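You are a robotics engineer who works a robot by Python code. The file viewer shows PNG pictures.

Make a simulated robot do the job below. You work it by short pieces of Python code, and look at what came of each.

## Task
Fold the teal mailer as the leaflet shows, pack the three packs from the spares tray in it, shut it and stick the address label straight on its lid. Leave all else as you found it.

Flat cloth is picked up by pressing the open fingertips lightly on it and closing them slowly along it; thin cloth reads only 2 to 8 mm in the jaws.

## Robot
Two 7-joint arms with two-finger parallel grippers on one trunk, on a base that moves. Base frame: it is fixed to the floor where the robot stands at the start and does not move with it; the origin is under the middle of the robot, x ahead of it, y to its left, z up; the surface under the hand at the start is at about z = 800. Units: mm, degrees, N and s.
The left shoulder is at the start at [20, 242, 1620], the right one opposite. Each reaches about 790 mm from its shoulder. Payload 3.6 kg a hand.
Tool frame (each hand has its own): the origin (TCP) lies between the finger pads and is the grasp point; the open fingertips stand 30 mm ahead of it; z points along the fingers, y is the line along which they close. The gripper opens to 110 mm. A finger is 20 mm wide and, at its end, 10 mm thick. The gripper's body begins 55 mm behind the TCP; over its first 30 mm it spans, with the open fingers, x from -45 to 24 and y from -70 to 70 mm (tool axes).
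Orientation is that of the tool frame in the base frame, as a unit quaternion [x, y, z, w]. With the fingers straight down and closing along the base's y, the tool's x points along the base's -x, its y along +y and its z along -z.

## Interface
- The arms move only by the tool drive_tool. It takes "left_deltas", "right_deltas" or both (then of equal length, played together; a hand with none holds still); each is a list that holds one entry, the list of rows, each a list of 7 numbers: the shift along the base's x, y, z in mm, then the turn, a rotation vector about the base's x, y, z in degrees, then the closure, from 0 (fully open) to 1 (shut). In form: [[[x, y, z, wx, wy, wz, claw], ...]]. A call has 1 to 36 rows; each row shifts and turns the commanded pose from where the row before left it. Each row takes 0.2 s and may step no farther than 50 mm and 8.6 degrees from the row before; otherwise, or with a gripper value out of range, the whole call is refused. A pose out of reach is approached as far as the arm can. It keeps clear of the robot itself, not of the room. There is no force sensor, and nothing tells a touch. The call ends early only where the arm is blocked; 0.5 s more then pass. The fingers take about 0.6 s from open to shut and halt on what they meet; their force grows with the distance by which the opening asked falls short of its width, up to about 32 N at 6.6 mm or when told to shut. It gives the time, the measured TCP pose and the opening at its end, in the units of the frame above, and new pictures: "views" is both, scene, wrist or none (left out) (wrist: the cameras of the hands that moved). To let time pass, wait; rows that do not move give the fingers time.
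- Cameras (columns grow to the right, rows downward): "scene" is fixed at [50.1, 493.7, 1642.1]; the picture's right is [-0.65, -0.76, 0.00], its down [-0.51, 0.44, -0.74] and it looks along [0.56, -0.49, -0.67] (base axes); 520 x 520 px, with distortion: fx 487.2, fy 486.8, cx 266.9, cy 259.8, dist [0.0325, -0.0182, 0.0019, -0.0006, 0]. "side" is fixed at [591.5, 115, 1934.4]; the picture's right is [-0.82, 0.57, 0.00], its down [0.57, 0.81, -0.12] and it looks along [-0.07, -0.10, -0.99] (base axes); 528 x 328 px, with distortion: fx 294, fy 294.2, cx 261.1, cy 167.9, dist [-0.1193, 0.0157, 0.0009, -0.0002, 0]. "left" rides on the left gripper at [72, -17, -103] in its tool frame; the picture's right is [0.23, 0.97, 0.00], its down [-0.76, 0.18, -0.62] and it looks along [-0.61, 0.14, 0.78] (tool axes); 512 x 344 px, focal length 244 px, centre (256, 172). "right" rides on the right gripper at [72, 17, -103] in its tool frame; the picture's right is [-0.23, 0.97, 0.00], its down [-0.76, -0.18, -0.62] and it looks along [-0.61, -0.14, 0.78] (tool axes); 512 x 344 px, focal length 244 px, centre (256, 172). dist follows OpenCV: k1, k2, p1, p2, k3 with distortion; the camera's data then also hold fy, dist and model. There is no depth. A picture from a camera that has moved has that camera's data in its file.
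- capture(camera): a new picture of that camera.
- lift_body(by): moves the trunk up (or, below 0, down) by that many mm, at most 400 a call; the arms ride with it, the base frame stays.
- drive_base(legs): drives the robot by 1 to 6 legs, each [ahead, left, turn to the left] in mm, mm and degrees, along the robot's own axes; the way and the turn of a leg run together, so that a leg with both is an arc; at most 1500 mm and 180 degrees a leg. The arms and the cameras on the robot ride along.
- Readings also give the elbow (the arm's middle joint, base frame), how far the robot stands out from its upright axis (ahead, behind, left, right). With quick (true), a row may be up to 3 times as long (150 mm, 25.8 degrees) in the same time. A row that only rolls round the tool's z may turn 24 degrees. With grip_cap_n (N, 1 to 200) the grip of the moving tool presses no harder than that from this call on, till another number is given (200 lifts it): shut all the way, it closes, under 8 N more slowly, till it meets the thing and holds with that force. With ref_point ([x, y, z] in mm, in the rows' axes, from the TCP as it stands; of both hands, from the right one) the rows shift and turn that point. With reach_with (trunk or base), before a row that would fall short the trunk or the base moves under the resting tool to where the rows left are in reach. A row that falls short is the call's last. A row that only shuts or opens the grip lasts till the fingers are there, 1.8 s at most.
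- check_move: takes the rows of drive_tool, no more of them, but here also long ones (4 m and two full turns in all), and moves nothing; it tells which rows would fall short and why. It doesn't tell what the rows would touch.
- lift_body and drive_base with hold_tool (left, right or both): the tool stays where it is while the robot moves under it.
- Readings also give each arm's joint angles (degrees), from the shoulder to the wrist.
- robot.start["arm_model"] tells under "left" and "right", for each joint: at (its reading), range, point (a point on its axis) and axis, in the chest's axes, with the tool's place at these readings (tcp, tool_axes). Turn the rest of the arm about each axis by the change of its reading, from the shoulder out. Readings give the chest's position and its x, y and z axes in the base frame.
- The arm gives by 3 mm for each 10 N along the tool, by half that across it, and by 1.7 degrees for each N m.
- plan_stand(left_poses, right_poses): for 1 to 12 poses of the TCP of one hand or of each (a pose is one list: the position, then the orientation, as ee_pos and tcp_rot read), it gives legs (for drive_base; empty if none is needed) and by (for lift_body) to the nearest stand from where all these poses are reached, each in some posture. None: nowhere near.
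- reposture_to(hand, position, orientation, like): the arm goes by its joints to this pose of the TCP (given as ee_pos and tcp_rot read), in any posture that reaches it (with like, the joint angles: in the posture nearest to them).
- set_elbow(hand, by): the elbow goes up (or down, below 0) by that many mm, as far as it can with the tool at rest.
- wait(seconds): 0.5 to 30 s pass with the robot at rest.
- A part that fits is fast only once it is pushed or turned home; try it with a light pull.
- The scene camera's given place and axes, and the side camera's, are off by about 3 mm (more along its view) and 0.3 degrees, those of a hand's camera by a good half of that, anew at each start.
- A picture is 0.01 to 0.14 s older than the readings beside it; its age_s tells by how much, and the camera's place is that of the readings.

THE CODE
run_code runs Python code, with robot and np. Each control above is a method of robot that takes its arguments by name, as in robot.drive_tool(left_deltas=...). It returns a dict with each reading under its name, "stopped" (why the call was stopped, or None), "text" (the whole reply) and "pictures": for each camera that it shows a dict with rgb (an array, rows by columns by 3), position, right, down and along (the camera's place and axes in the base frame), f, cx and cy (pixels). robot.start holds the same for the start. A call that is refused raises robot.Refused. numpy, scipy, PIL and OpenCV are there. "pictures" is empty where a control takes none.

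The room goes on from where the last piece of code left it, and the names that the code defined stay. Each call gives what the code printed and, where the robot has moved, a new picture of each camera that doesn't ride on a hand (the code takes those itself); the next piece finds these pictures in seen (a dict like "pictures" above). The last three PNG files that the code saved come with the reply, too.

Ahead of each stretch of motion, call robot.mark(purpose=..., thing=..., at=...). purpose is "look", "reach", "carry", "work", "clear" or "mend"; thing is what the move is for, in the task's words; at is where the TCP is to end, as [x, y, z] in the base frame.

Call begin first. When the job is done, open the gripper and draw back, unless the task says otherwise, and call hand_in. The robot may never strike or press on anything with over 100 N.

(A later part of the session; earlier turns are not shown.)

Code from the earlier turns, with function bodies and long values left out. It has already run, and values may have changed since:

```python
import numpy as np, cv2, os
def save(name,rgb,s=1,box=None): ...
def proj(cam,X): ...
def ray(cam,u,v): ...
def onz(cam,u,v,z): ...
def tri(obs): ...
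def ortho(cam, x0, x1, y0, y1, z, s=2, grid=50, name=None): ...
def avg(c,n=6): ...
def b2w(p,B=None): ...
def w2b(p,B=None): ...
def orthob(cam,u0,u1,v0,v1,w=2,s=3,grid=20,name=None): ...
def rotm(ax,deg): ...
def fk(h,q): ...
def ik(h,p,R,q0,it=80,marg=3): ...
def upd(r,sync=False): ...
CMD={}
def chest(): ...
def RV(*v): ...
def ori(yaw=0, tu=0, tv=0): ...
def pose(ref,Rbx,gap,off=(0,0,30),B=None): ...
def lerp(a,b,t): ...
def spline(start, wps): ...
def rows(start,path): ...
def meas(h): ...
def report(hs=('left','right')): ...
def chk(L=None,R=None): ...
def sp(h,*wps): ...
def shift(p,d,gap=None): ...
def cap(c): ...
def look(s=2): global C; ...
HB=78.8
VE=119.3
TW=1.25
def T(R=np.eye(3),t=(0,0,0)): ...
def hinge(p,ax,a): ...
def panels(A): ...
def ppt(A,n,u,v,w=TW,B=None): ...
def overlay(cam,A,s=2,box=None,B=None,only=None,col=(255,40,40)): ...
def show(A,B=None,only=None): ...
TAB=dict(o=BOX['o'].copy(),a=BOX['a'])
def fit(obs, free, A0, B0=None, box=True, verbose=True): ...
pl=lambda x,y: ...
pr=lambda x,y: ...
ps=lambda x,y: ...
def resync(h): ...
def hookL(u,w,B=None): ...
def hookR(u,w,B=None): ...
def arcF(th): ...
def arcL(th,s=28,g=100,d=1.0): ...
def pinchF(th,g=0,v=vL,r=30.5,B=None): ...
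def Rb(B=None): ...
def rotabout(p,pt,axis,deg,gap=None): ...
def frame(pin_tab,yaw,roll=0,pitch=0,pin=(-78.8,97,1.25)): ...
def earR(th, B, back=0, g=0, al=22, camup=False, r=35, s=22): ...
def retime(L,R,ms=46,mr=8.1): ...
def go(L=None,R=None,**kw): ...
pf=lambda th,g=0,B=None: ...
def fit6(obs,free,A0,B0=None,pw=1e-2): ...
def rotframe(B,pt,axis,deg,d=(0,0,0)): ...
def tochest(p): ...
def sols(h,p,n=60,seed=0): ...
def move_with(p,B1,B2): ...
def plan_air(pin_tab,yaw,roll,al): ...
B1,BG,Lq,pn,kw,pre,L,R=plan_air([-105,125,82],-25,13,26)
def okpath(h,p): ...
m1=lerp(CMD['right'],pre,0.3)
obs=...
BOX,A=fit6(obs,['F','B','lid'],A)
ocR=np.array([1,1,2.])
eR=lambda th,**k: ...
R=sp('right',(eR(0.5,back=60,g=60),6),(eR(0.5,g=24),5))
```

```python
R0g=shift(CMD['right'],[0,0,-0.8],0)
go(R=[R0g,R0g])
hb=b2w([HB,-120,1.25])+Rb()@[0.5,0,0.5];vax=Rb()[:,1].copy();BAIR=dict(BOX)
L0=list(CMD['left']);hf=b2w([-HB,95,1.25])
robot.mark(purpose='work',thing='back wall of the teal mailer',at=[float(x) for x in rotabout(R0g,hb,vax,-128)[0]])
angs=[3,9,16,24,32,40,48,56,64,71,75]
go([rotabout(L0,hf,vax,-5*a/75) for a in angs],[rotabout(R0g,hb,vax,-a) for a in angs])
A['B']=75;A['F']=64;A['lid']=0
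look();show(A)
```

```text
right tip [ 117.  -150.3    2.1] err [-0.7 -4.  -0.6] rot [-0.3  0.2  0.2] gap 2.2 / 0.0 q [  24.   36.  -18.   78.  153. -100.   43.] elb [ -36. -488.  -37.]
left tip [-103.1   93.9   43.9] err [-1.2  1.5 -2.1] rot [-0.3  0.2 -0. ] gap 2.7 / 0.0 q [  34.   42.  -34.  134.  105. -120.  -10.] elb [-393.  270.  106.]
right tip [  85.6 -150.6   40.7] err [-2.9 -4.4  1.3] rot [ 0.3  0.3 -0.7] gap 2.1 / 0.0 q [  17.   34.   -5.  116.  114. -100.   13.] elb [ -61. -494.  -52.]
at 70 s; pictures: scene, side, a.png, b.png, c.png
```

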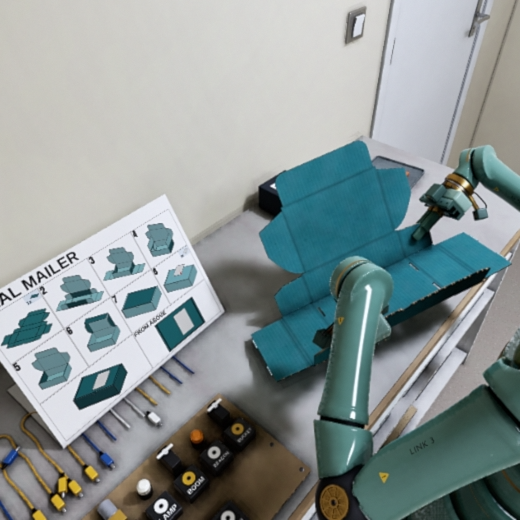

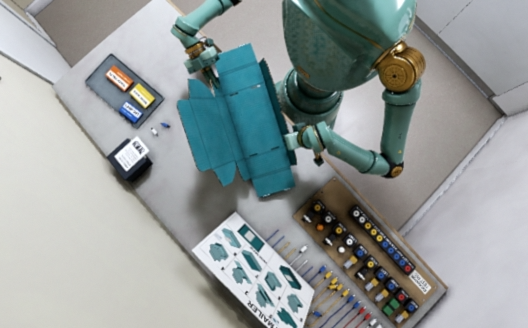

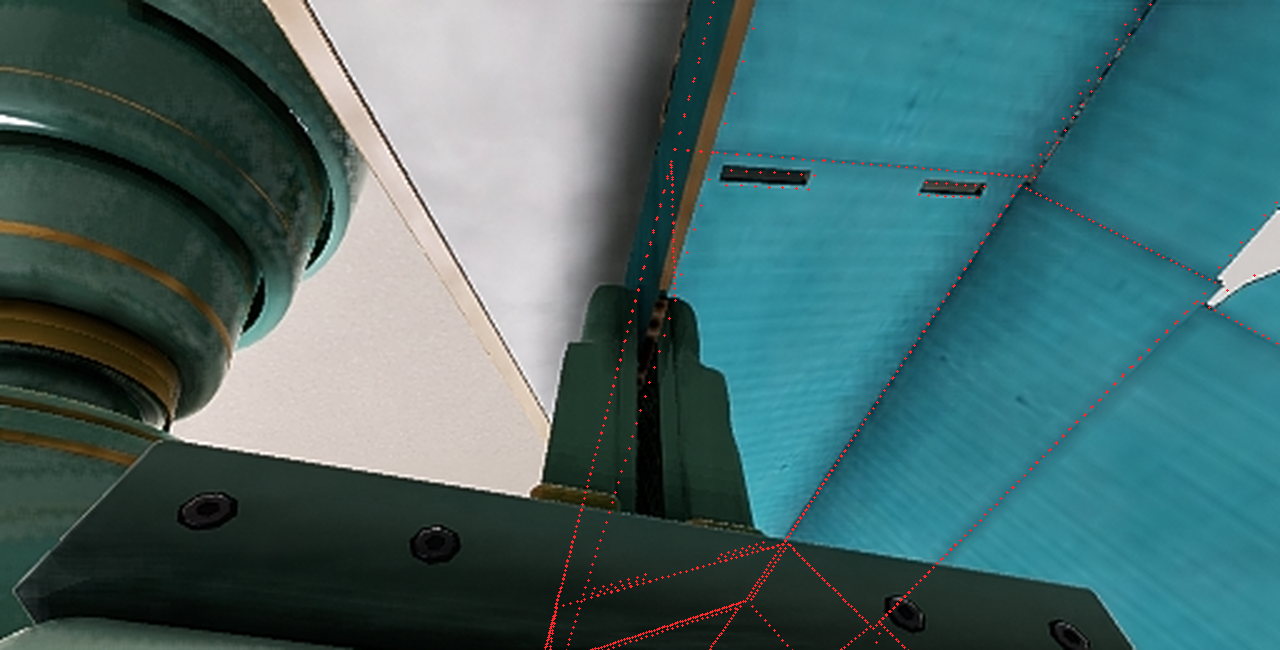

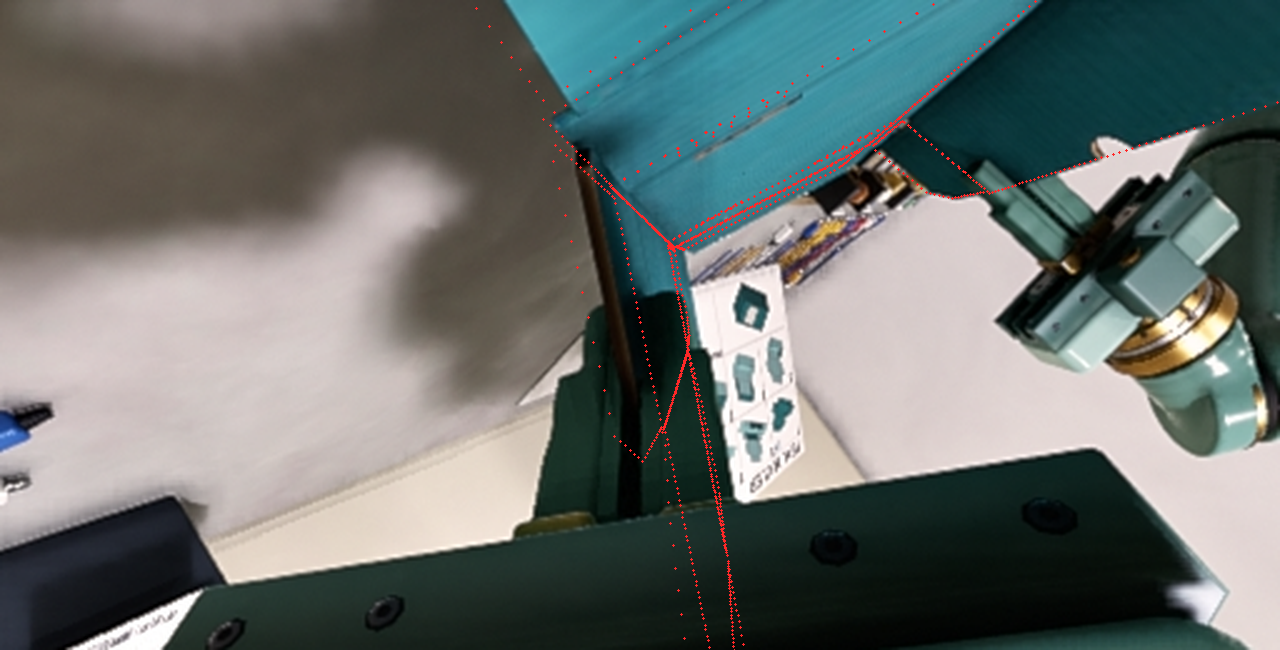

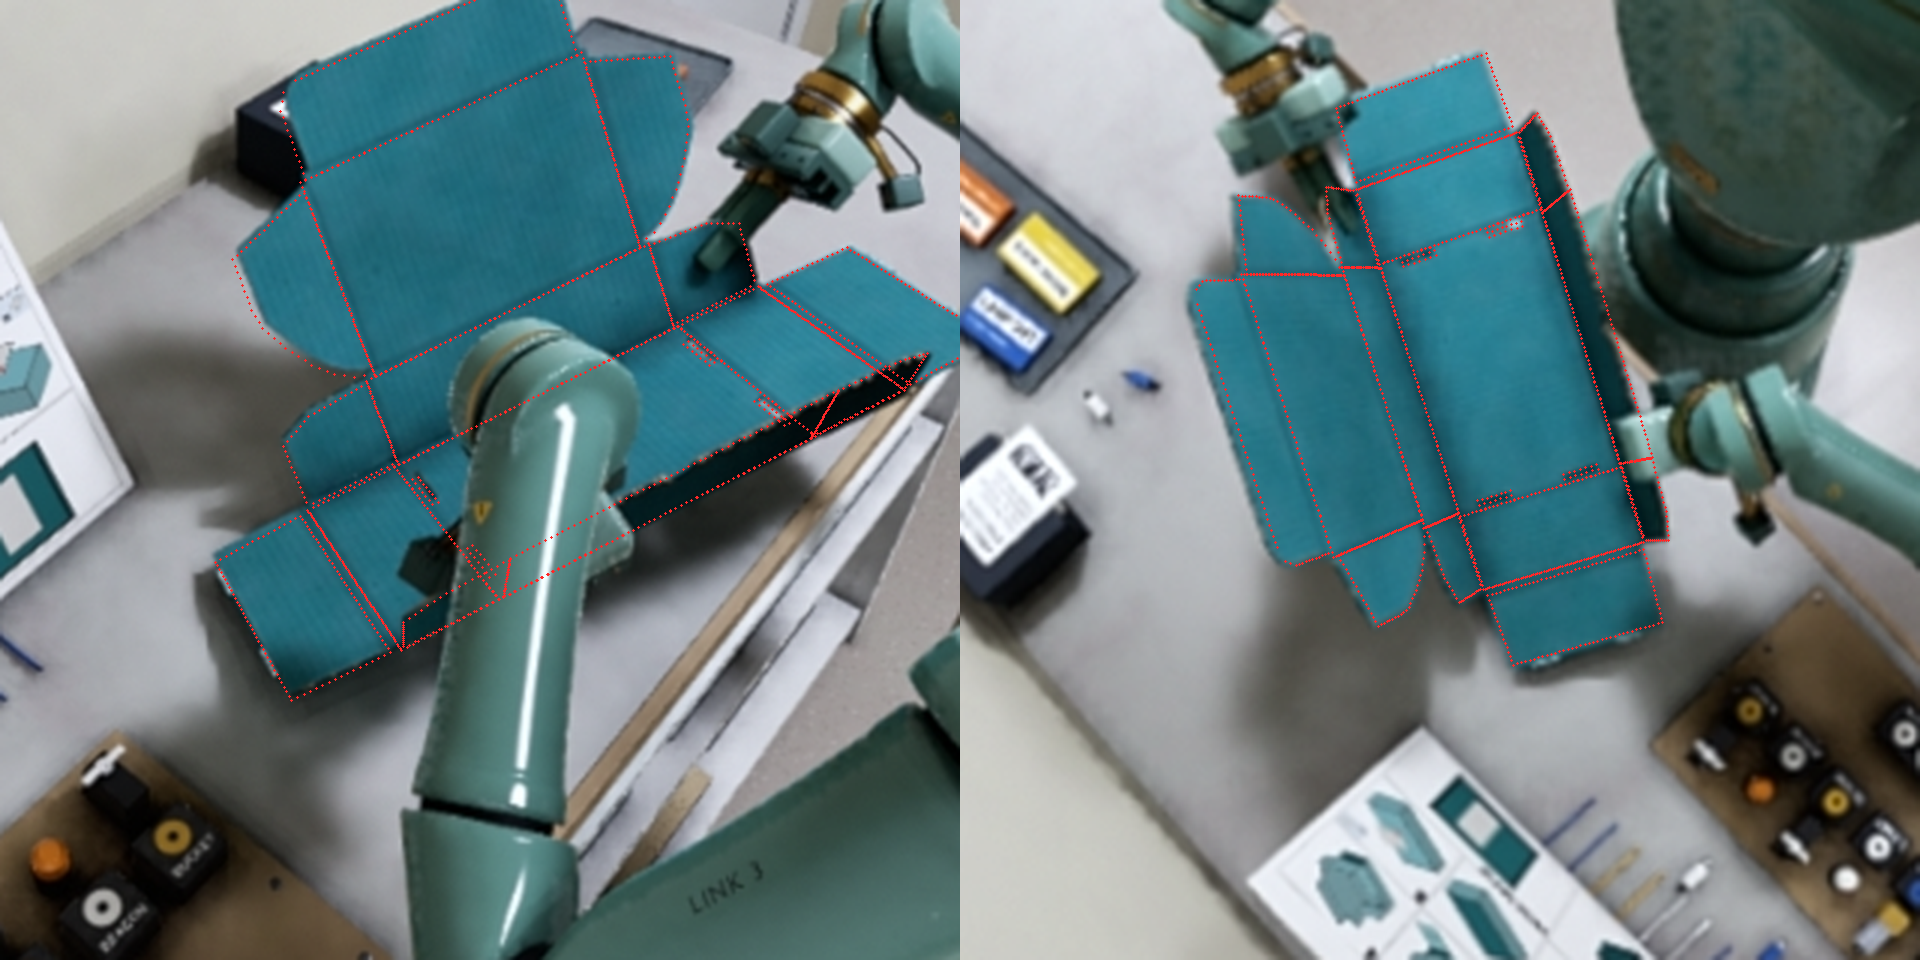

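```python
angs=[79,86,94,102,110,117,122,125,125]
L=[rotabout(L0,hf,vax,-5-4*min(1,(a-75)/35)) for a in angs];R=[rotabout(R0g,hb,vax,-a) for a in angs]
chk(L,R)
go(L,R)
A['B']=125;A['F']=60
look();show(A)
```

```text
left 9 max step 1.3 0.9
right 9 max step 7.2 8.0
every row is in reach
left tip [-105.3   94.3   42. ] err [-0.2  1.9 -2.3] rot [-0.1  0.2 -0.1] gap 2.7 / 0.0 q [  28.   42.  -30.  137.   99. -117.  -14.] elb [-415.  265.   92.]
right tip [  54.8 -150.    32.4] err [-1.3 -3.9 -0.5] rot [0.6 0.4 0.3] gap 2.1 / 0.0 q [ -1.  20.   2. 138.  84. -96. -29.] elb [-154. -460. -106.]
at 72 s; pictures: scene, side, a.png, b.png, c.png
```

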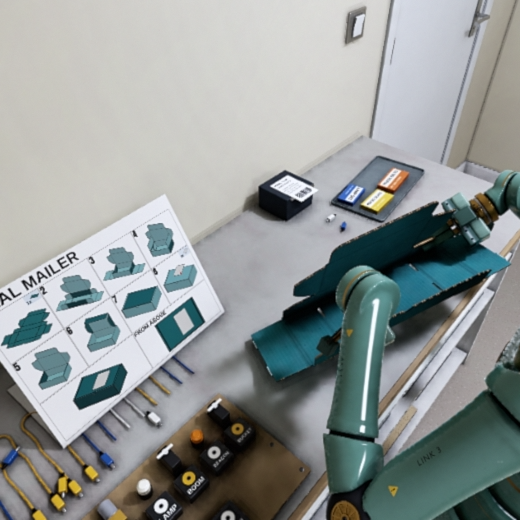

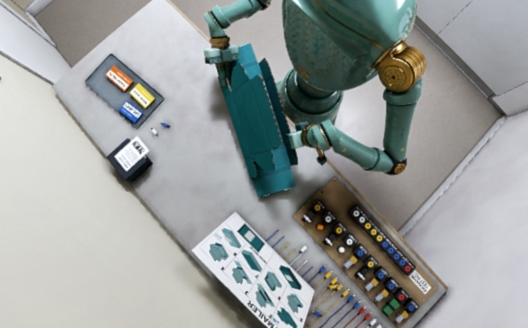

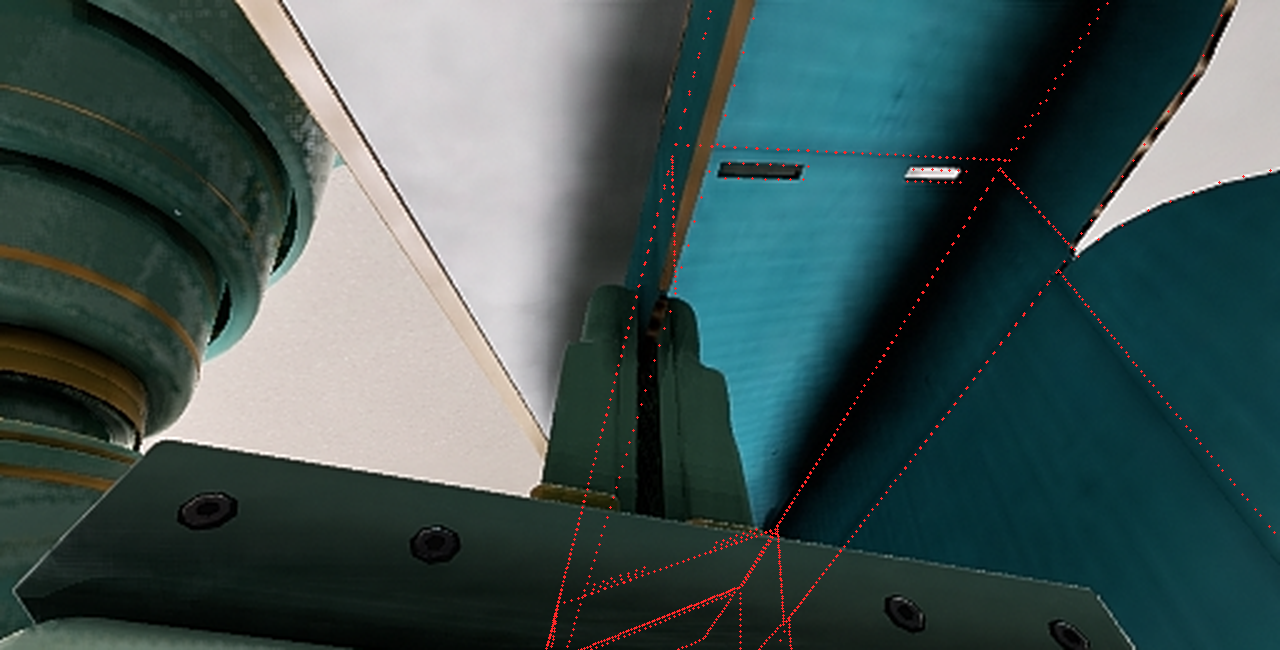

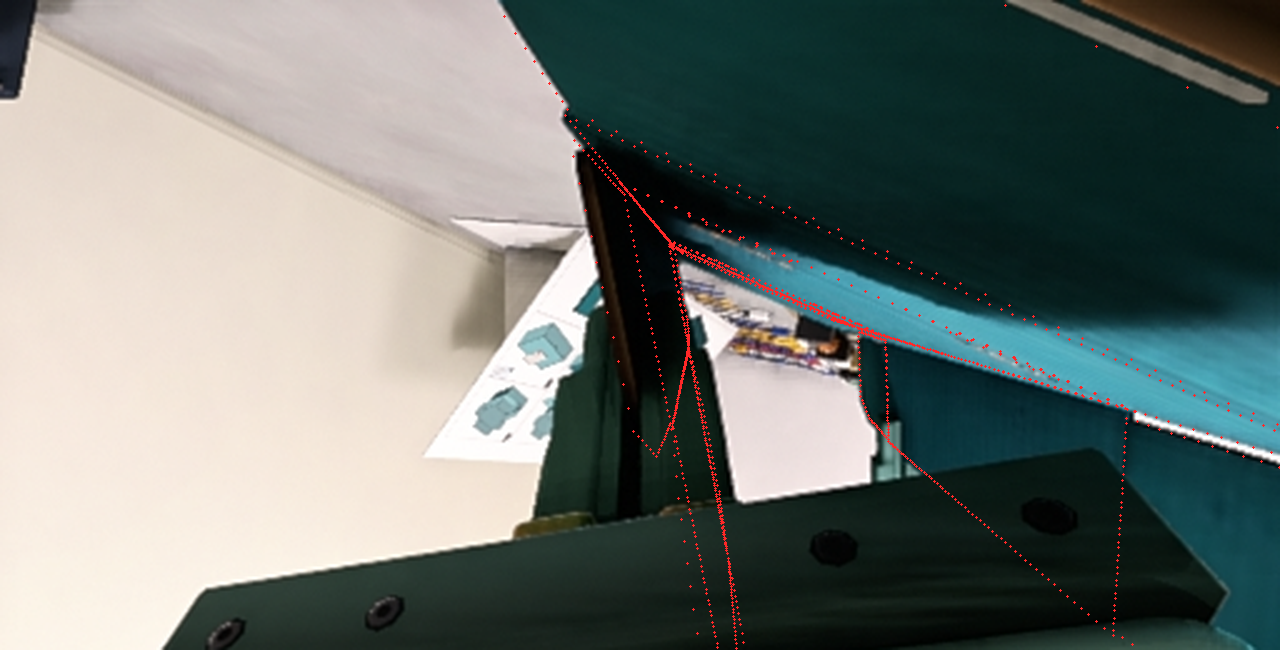

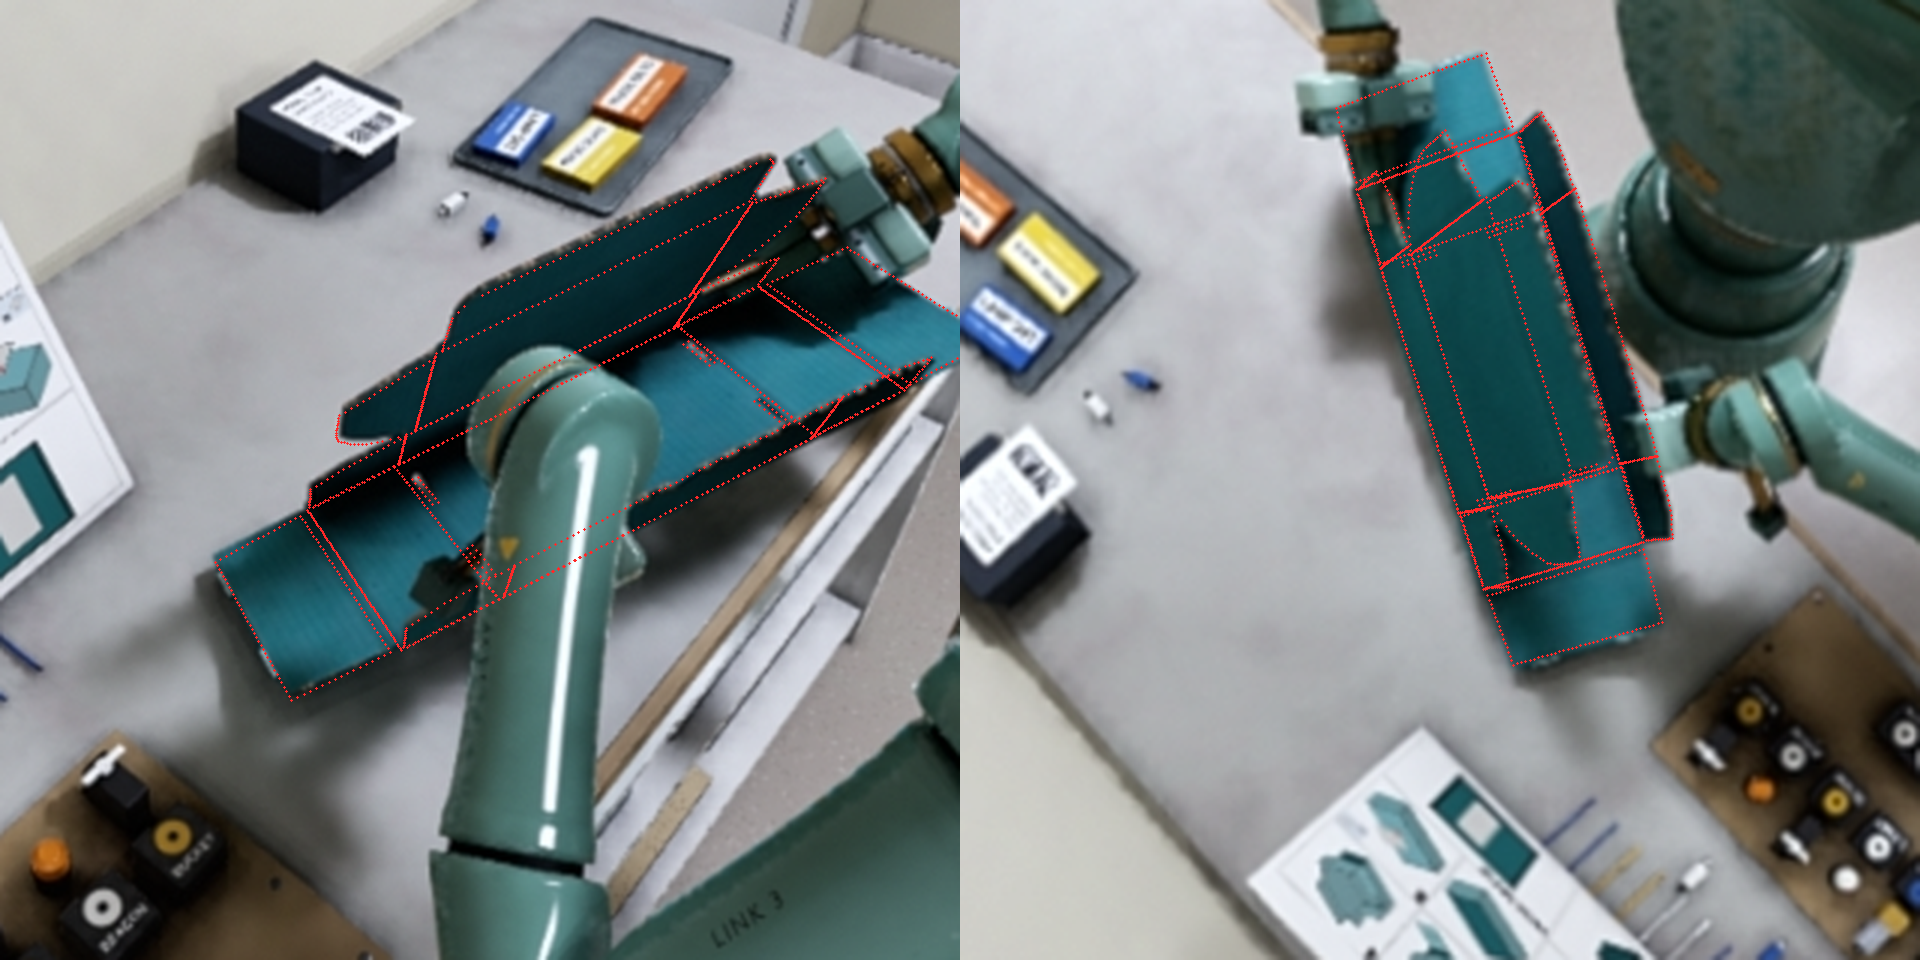

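```python
def flerp(B1,B2,t):
    p=lerp([B1['o'],Rb(B1),0],[B2['o'],Rb(B2),0],t);return dict(o=p[0],R=p[1],a=np.degrees(np.arctan2(p[1][1,0],p[1][0,0])))
BT=dict(o=b2w([-20,-40,0.3],TAB),a=TAB['a'])
def Lhold(F,B): return move_with(rotabout(L0,hf,vax,F-69.3),BAIR,B)
def Rhold(th,B): return move_with(rotabout(R0g,hb,vax,-(th-0.5)),BAIR,B)
ss=lambda x:(lambda y:y*y*(3-2*y))(np.clip(x,0,1))
N=16;L=[];R=[]
for i in range(1,N+1):
    t=i/N;B=flerp(BAIR,BT,ss((t-0.1)/0.8));B['o'][2]=BAIR['o'][2]+(BT['o'][2]-BAIR['o'][2])*ss((t-0.35)/0.65)
    L.append(Lhold(60.3+29*ss((t-0.2)/0.7),B));R.append(Rhold(125.5-38*ss(t/0.55),B))
    print(i,np.round(min(w2b(b2w([u,v,0],B),TAB)[2] for u in(-75,75) for v in(-272,272))),end='; ')
chk(L,R)
```

```text
1 12.0; 2 12.0; 3 15.0; 4 19.0; 5 25.0; 6 33.0; 7 37.0; 8 39.0; 9 37.0; 10 34.0; 11 29.0; 12 22.0; 13 15.0; 14 8.0; 15 2.0; 16 0.0; left 16 max step 15.6 4.0
right 16 max step 20.5 5.8
every row is in reach
at 72 s; pictures: scene, side
```

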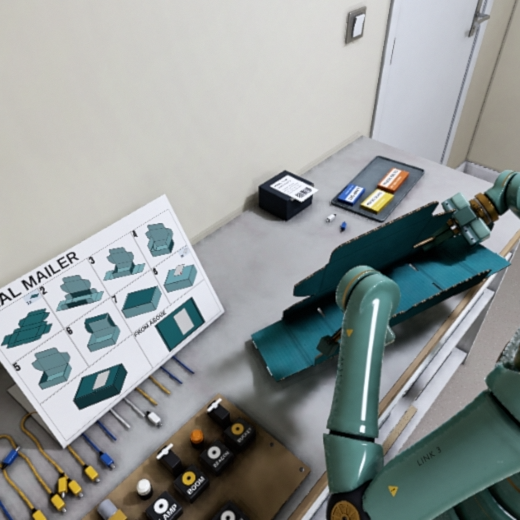

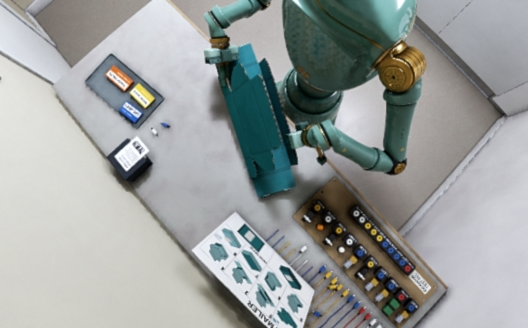

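```python
robot.mark(purpose='carry',thing='teal mailer',at=[float(x) for x in L[-1][0]])
R+= [[R[-1][0],R[-1][1],1-18/110.],[R[-1][0],R[-1][1],1-44/110.]]
go(L,R)
BOX=dict(BT);BOX['o']=BT['o']-[0,0,.3];A={'F':90,'B':87}
report();look();show(A)
```

```text
left tip [-37.1  41.  -35.3] err [ 0.8  2.5 -2.2] rot [-0.2 -0.1 -0. ] gap 2.7 / 0.0 q [  48.   21.  -61.  113.   98. -133.   32.] elb [-281.  212.  103.]
right tip [ 212.  -106.6  -28.9] err [-0.7 -2.9 -0.2] rot [-0.4  0.2  0.1] gap 43.9 / 44.0 q [  43.   20.   -9.   51.  124. -117.  -55.] elb [  11. -390.   16.]
left tip [-79.6  94.   49.1] err [ 1.2  1.6 -2.8] rot [-0.2 -0.   0. ] gap 2.7 / 0.0 q [  48.   21.  -61.  113.   98. -133.   32.] elb [-186.  371.  190.]
right tip [  78.3 -148.6   41.1] err [-1.9 -2.2  0.6] rot [-0.2  0.3  0.1] gap 43.9 / 44.0 q [  43.   20.   -9.   51.  124. -117.  -55.] elb [-202. -303.  183.]
at 76 s; pictures: scene, side, a.png, b.png, c.png
```

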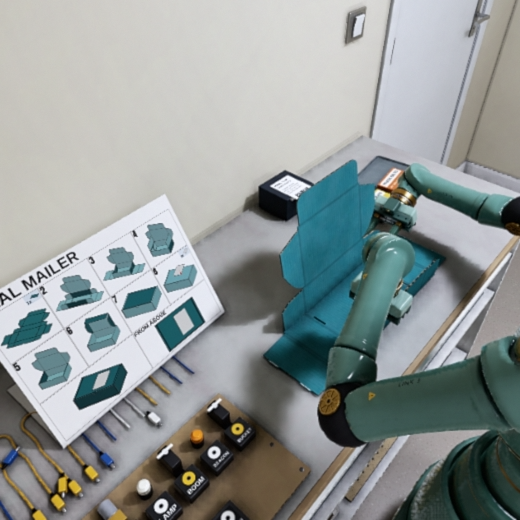

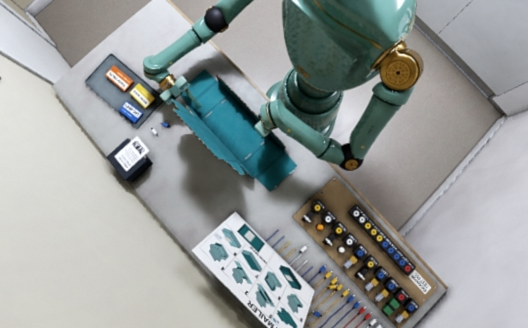

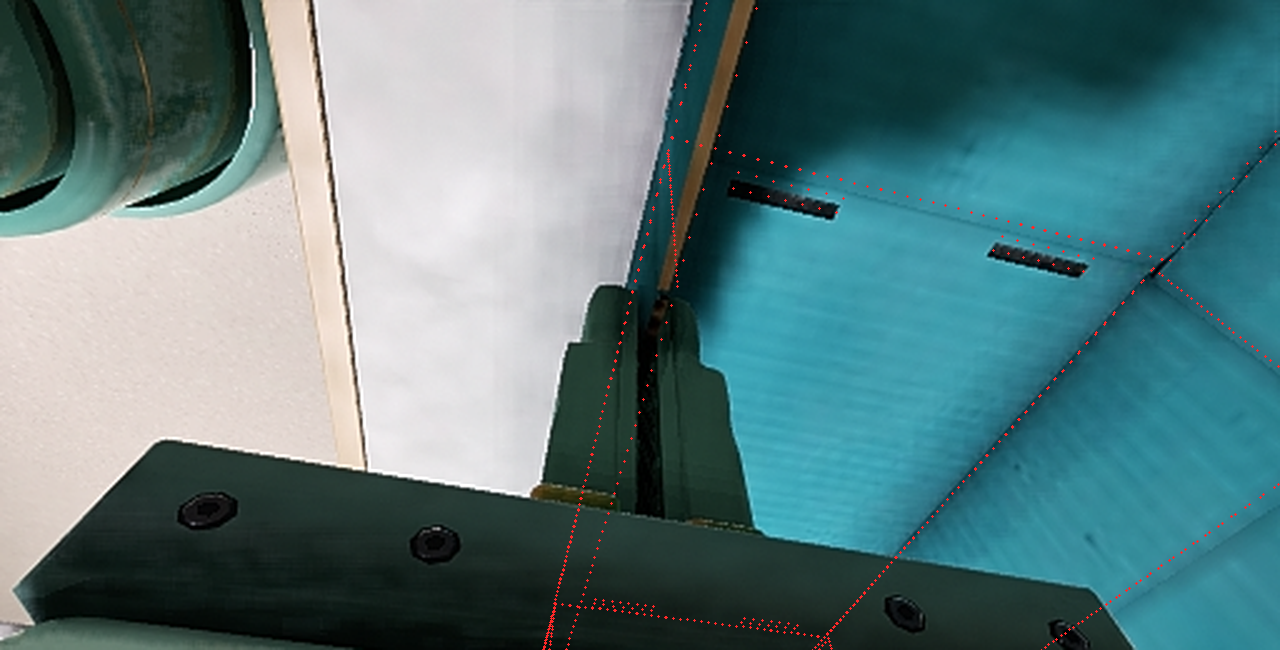

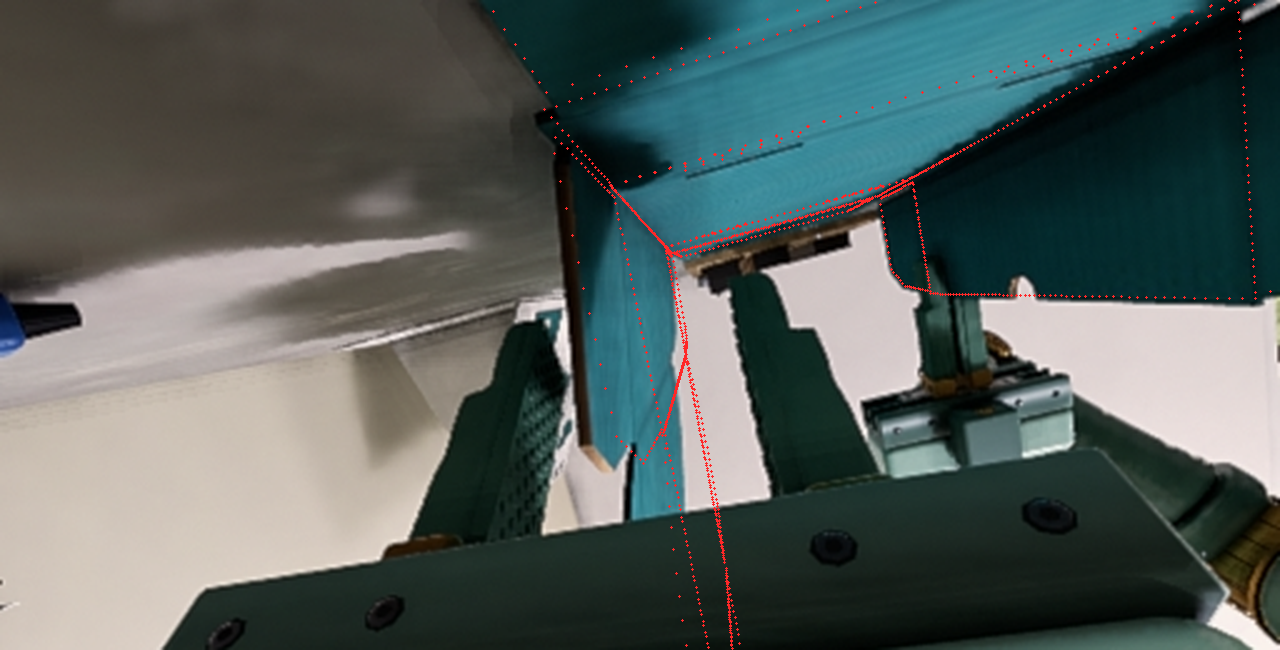

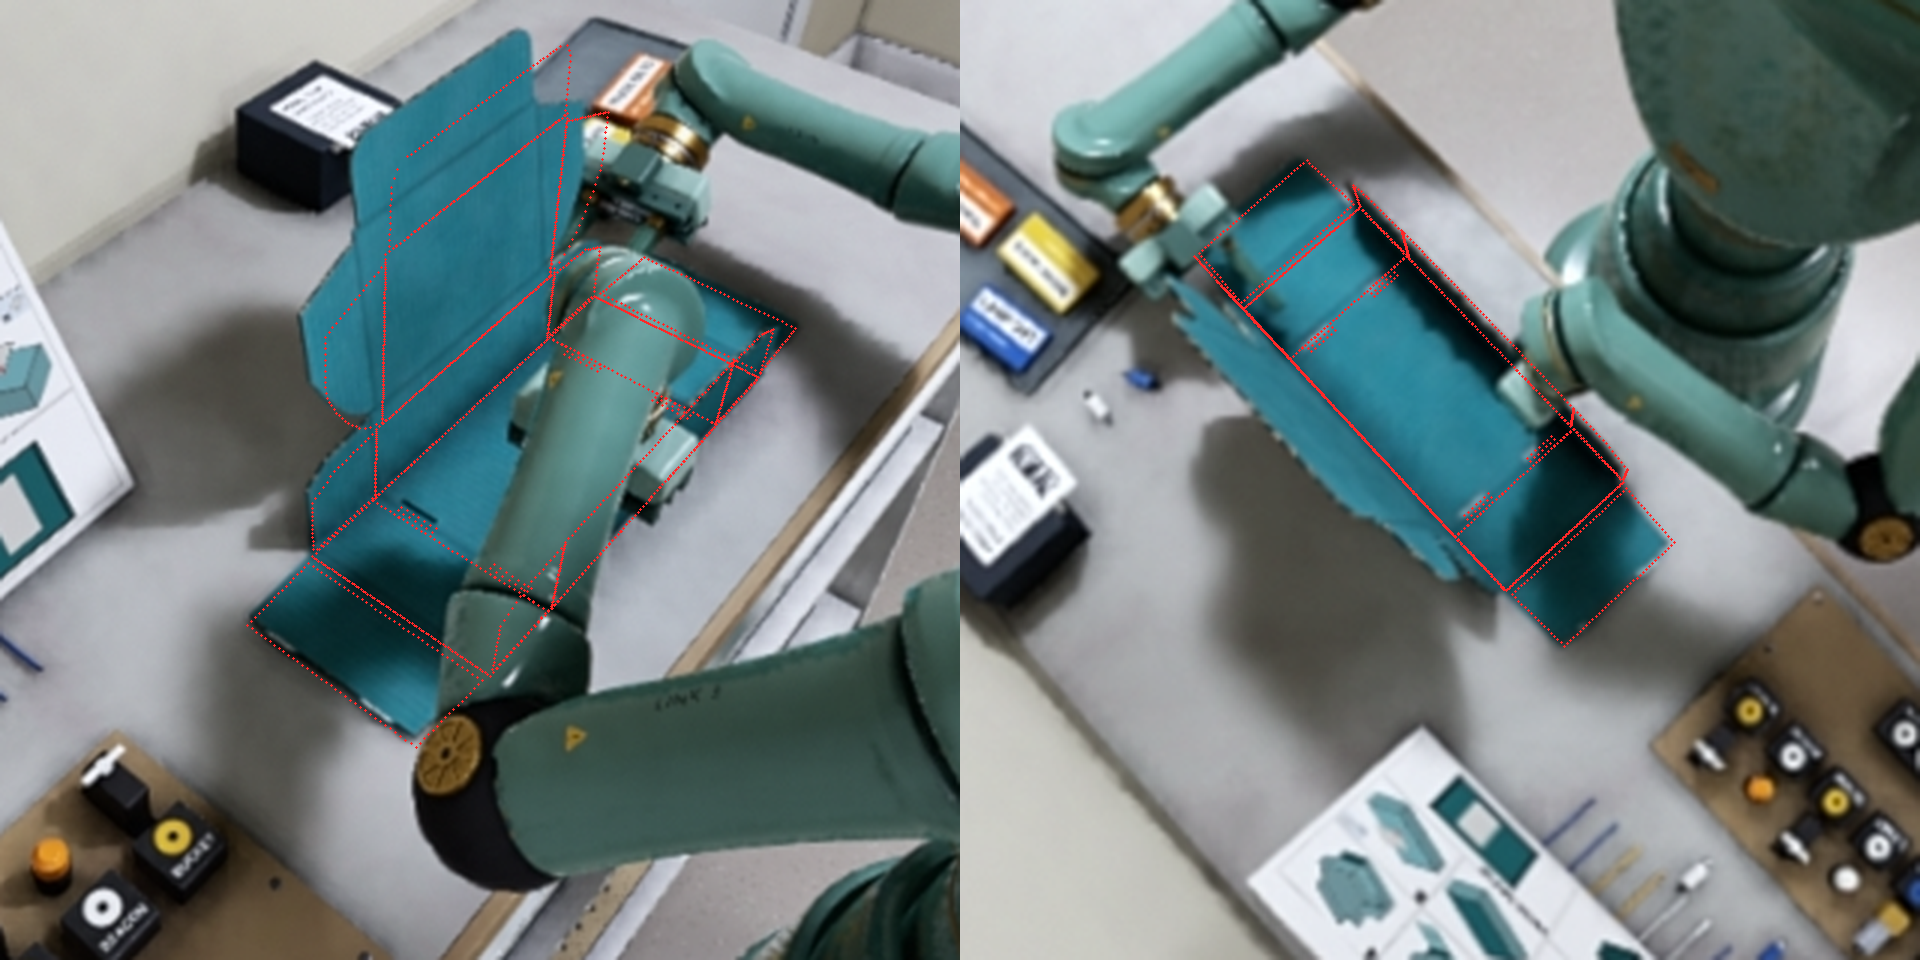

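```python
t=spline([np.zeros(3),np.eye(3),1.0],[([np.ones(3),np.eye(3),1.0],4),([np.ones(3)*2,np.eye(3),1.0],7)]);print([repr(p[2]) for p in t])
obs=[(*pl(728,195),'base',-58,113.5),(*pl(833,220),'base',-26,113.5),(*pl(988,256),'base',26,113.5),(*pl(1080,278),'base',58,113.5),
(*pr(688,177),'base',58,-115.7),(*pr(802,145),'base',26,-115.7),(*pr(1002,87),'base',-26,-115.7),(*pr(536,115),'sR',78.5,-195),(*pr(587,445),'eBR',133.5,-193.5,1.25),(*pr(610,468),'eBR',146,-168,1.25),(*pr(1256,304),'F',-151.3,-119.3),
(*ps(251,619),'iL',73.5,272.3),(*ps(417,738),'iL',-73.5,272.3),(*ps(795,328),'iR',-73.5,-272.3),(*ps(299,316),'wL',277,176),(*ps(586,101),'wR',277,-176),(*ps(357,226),'lid',307,110),(*ps(535,92),'lid',307,-110),(*ps(309,490),'eBL',133.5,193.5),
(*ps(1305,163),'iR',-73.5,-272.3),(*ps(1563,644),'iL',73.5,272.3),(*ps(1670,540),'iL',-73.5,272.3)]
A={'F':90,'B':82,'lid':0}
B6,A6=fit6(obs,['F','B','lid','eBR'],A)
BOX,A=fit(obs,['F','B','lid','eBR'],A)
# ---- clearance model
from matplotlib.path import Path as _P
```

```text
['1.0', '1.0', '1.0', '1.0', '1.0', '1.0', '1.0', '1.0', '1.0', '1.0', '1.0']
o [-20.1 -41.6   2.2] yaw,roll,pitch [ 0.1 -0.8  0.6] {'F': 91.1, 'B': 79.4, 'lid': -1.1, 'eBR': 1.4} res [[0.9, 1.3], [0.9, 1.3], [2.3, 2.0], [2.4, 2.0], [-0.5, -0.2], [-0.2, -1.1], [0.3, -2.1], [1.1, 0.4], [-0.1, -0.1], [0.2, 1.0], [-0.2, -1.1], [-1.4, -1.3], [1.2, 1.4], [0.4, -0.4], [0.6, -1.0], [-3.0, -0.5], [-0.1, 3.1], [0.5, 5.8], [-0.5, 2.4], [0.3, -3.4], [0.5, -0.4], [3.8, -0.2]]
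box in table frame [-19.3 -43.1] yaw -0.1 {'F': np.float64(90.4), 'B': np.float64(80.2), 'lid': np.float64(-0.9), 'eBR': np.float64(1.5)} res mm [[1.3, 1.5], [0.6, 1.4], [0.8, 1.7], [-0.1, 1.5], [-1.1, -1.7], [-0.5, -2.3], [0.6, -2.9], [0.5, -0.4], [-0.1, -0.2], [0.1, 0.6], [-0.2, -0.8], [-1.5, 0.9], [0.2, 2.6], [1.8, -2.6], [-0.2, 3.2], [-2.5, 0.5], [-0.8, 7.1], [0.5, 7.7], [-0.9, 5.0], [-0.7, -5.4], [-2.1, -0.2], [1.1, 0.8]]
Traceback (most recent call last):
  File "code55", line 11, in <module>
    from matplotlib.path import Path as _P
ModuleNotFoundError: No module named 'matplotlib'
at 76 s; pictures: none, as the robot has not moved
```

```python
_pc={}
def panelpts(n,poly):
    if n not in _pc:
        c=poly[:,:2].astype(np.float32);lo=c.min(0);hi=c.max(0)
        P_=[(u,v,TW) for u in np.arange(lo[0],hi[0]+1,4) for v in np.arange(lo[1],hi[1]+1,4) if cv2.pointPolygonTest(c,(float(u),float(v)),False)>=0]
        for a,b in zip(poly,np.roll(poly,-1,0)): P_+=[tuple(x) for x in a+np.linspace(0,1,int(np.linalg.norm(a-b)/2)+2)[:,None]*(b-a)]
        _pc[n]=np.array(P_)
    return _pc[n]
def sdbox(X,lo,hi):
    lo=np.array(lo,float);hi=np.array(hi,float);q=np.abs(X-(lo+hi)/2)-(hi-lo)/2
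    return np.linalg.norm(np.maximum(q,0),axis=1)+np.minimum(q.max(1),0)
def sdcyl(X,r,z0,z1):
    q=np.c_[np.hypot(X[:,0],X[:,1])-r,np.abs(X[:,2]-(z0+z1)/2)-(z1-z0)/2];return np.linalg.norm(np.maximum(q,0),axis=1)+np.minimum(q.max(1),0)
def handsd(h,p,W):
    X=(W-p[0])@p[1];g=55*(1-p[2]);cy=17 if h=='right' else -17;o={}
    for s,n in((1,'f+'),(-1,'f-')):
        Y=X*[1,s,1];o[n]=np.minimum(sdbox(Y,[-10,g,5],[10,g+10,30]),sdbox(Y,[-11,g,-55],[11,g+16,6]))
    o['bar']=sdbox(X,[-25,-70,-110],[25,70,-55]);o['mot']=sdbox(X,[-46,-26,-110],[-20,26,-58])
    o['cam']=sdbox(X,[56,cy-19,-135],[98,cy+19,-92]);o['wr']=np.minimum(sdcyl(X,42,-175,-108),np.linalg.norm(X-[0,0,-195],axis=1)-62)
    return o
def clear(h,p,A,B=None,thr=12,skip=()):
    res=[]
    for n,(M,poly) in panels(A).items():
        if n in skip or n[:2] in('s1','s2'): continue
        W=b2w(panelpts(n,poly)@M[:3,:3].T+M[:3,3],B)
        for k,d in handsd(h,p,W).items():
            if d.min()-1.25<thr: res.append(f"{k}/{n}:{d.min()-1.25:.0f}")
    return ' '.join(res)
def earpath(which,k,eps,rad,hgt,Aa):
    # point on the outer face of an ear (box frame) and the outward normal
    Ax=dict(Aa);n='e'+which+('L' if k>0 else 'R');Ax[n]=eps;M=panels(Ax)[n][0];s=1 if which=='B' else -1
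    return M[:3,:3]@np.array([s*(HB+hgt),k*(VE+rad),0])+M[:3,3],M[:3,:3]@np.array([0,0,-1.]),Ax,n
def peg(h,which,k,eps,Rbx,gap,Aa,rad=52,hgt=38,fing=0,back=0):
    # place a fingertip (fing=+1/-1: that finger; 0: both, closed) against the ear's outer face
    pt,nrm,Ax,n=earpath(which,k,eps,rad,hgt,Aa)
    ys=[-gap/2-10,gap/2+10] if fing==0 else [fing*gap/2,fing*(gap/2+10)]
    cs=np.array([[x,y,z] for x in(-10,10) for y in ys for z in(30,8)])
    cen=np.array([0,np.mean(ys),30]);d=((cs-cen)@Rbx.T)@nrm
    return pose(pt+nrm*(-d.min()+back),Rbx,gap,off=cen),Ax
A['eBR']=0
print(np.round(Rb().T@CMD['right'][1],2))
for e,tilt in [(0,55),(20,48),(45,42),(70,38),(90,35),(110,35),(128,35)]:
    p,Ax=peg('right','B',-1,e,ori(90,tu=tilt),44,A,fing=-1);print(e,np.round(w2b(p[0]+p[1]@[0,-27,30])),clear('right',p,Ax))
print(clear('right',CMD['right'],A),'|',clear('left',CMD['left'],A))
```

```text
[[-0.04 -1.   -0.02]
 [-0.44 -0.    0.9 ]
 [-0.9   0.04 -0.44]]
0 [  95. -171.   37.] f-/eBR:-0
20 [  76. -171.   40.] f-/eBR:0
45 [  57. -164.   44.] f-/eBR:1
70 [  41. -147.   46.] f-/eBR:0
90 [  34. -129.   48.] f-/eBR:0
110 [  34. -111.   48.] f-/eBR:1
128 [ 39. -95.  47.] f-/eBR:1
f-/eBR:12 | f+/F:-5 f-/F:2 f+/eFL:10 f-/eFL:11
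at 76 s; pictures: none, as the robot has not moved
```

```python
ocR=np.array([1.5,2,0.5])
eps=[0,8,20,34,49,64,79,94,107,118,124,126]
R=[shift(peg('right','B',-1,e,ori(90,tu=np.interp(e,[0,45,90],[58,42,35])),44,A,fing=-1)[0],ocR) for e in eps]
R=[lerp(CMD['right'],R[0],0.45)]+R
pb=R[-1]
out=[shift(peg('right','B',-1,e,ori(90,tu=35),g,A,fing=-1,back=b)[0],ocR) for e,g,b in[(122,44,0),(108,44,0),(90,44,2),(76,44,6)]]
Lp=shift(CMD['left'],[0,0,-2.5])
chk([Lp],R+out)
robot.mark(purpose='work',thing='rear right ear of the teal mailer',at=[float(x) for x in pb[0]])
go([Lp],R+out)
A['eBR']=85;look();show(A)
```

```text
left 17 max step 2.5 0.0
right 17 max step 18.1 5.0
every row is in reach
left tip [-80.5  96.5  48.4] err [ 1.1  1.  -1. ] rot [-0. -0.  0.] gap 2.7 / 0.0 q [  48.   21.  -62.  113.   98. -133.   32.] elb [-187.  371.  188.]
right tip [  12.1 -147.9   46.2] err [-1.9 -1.9 -0.9] rot [0.1 0.1 0.1] gap 43.9 / 44.0 q [  31.   29.  -18.   94.  107. -116.  -27.] elb [-262. -344.  165.]
at 80 s; pictures: scene, side, a.png, b.png, c.png
```

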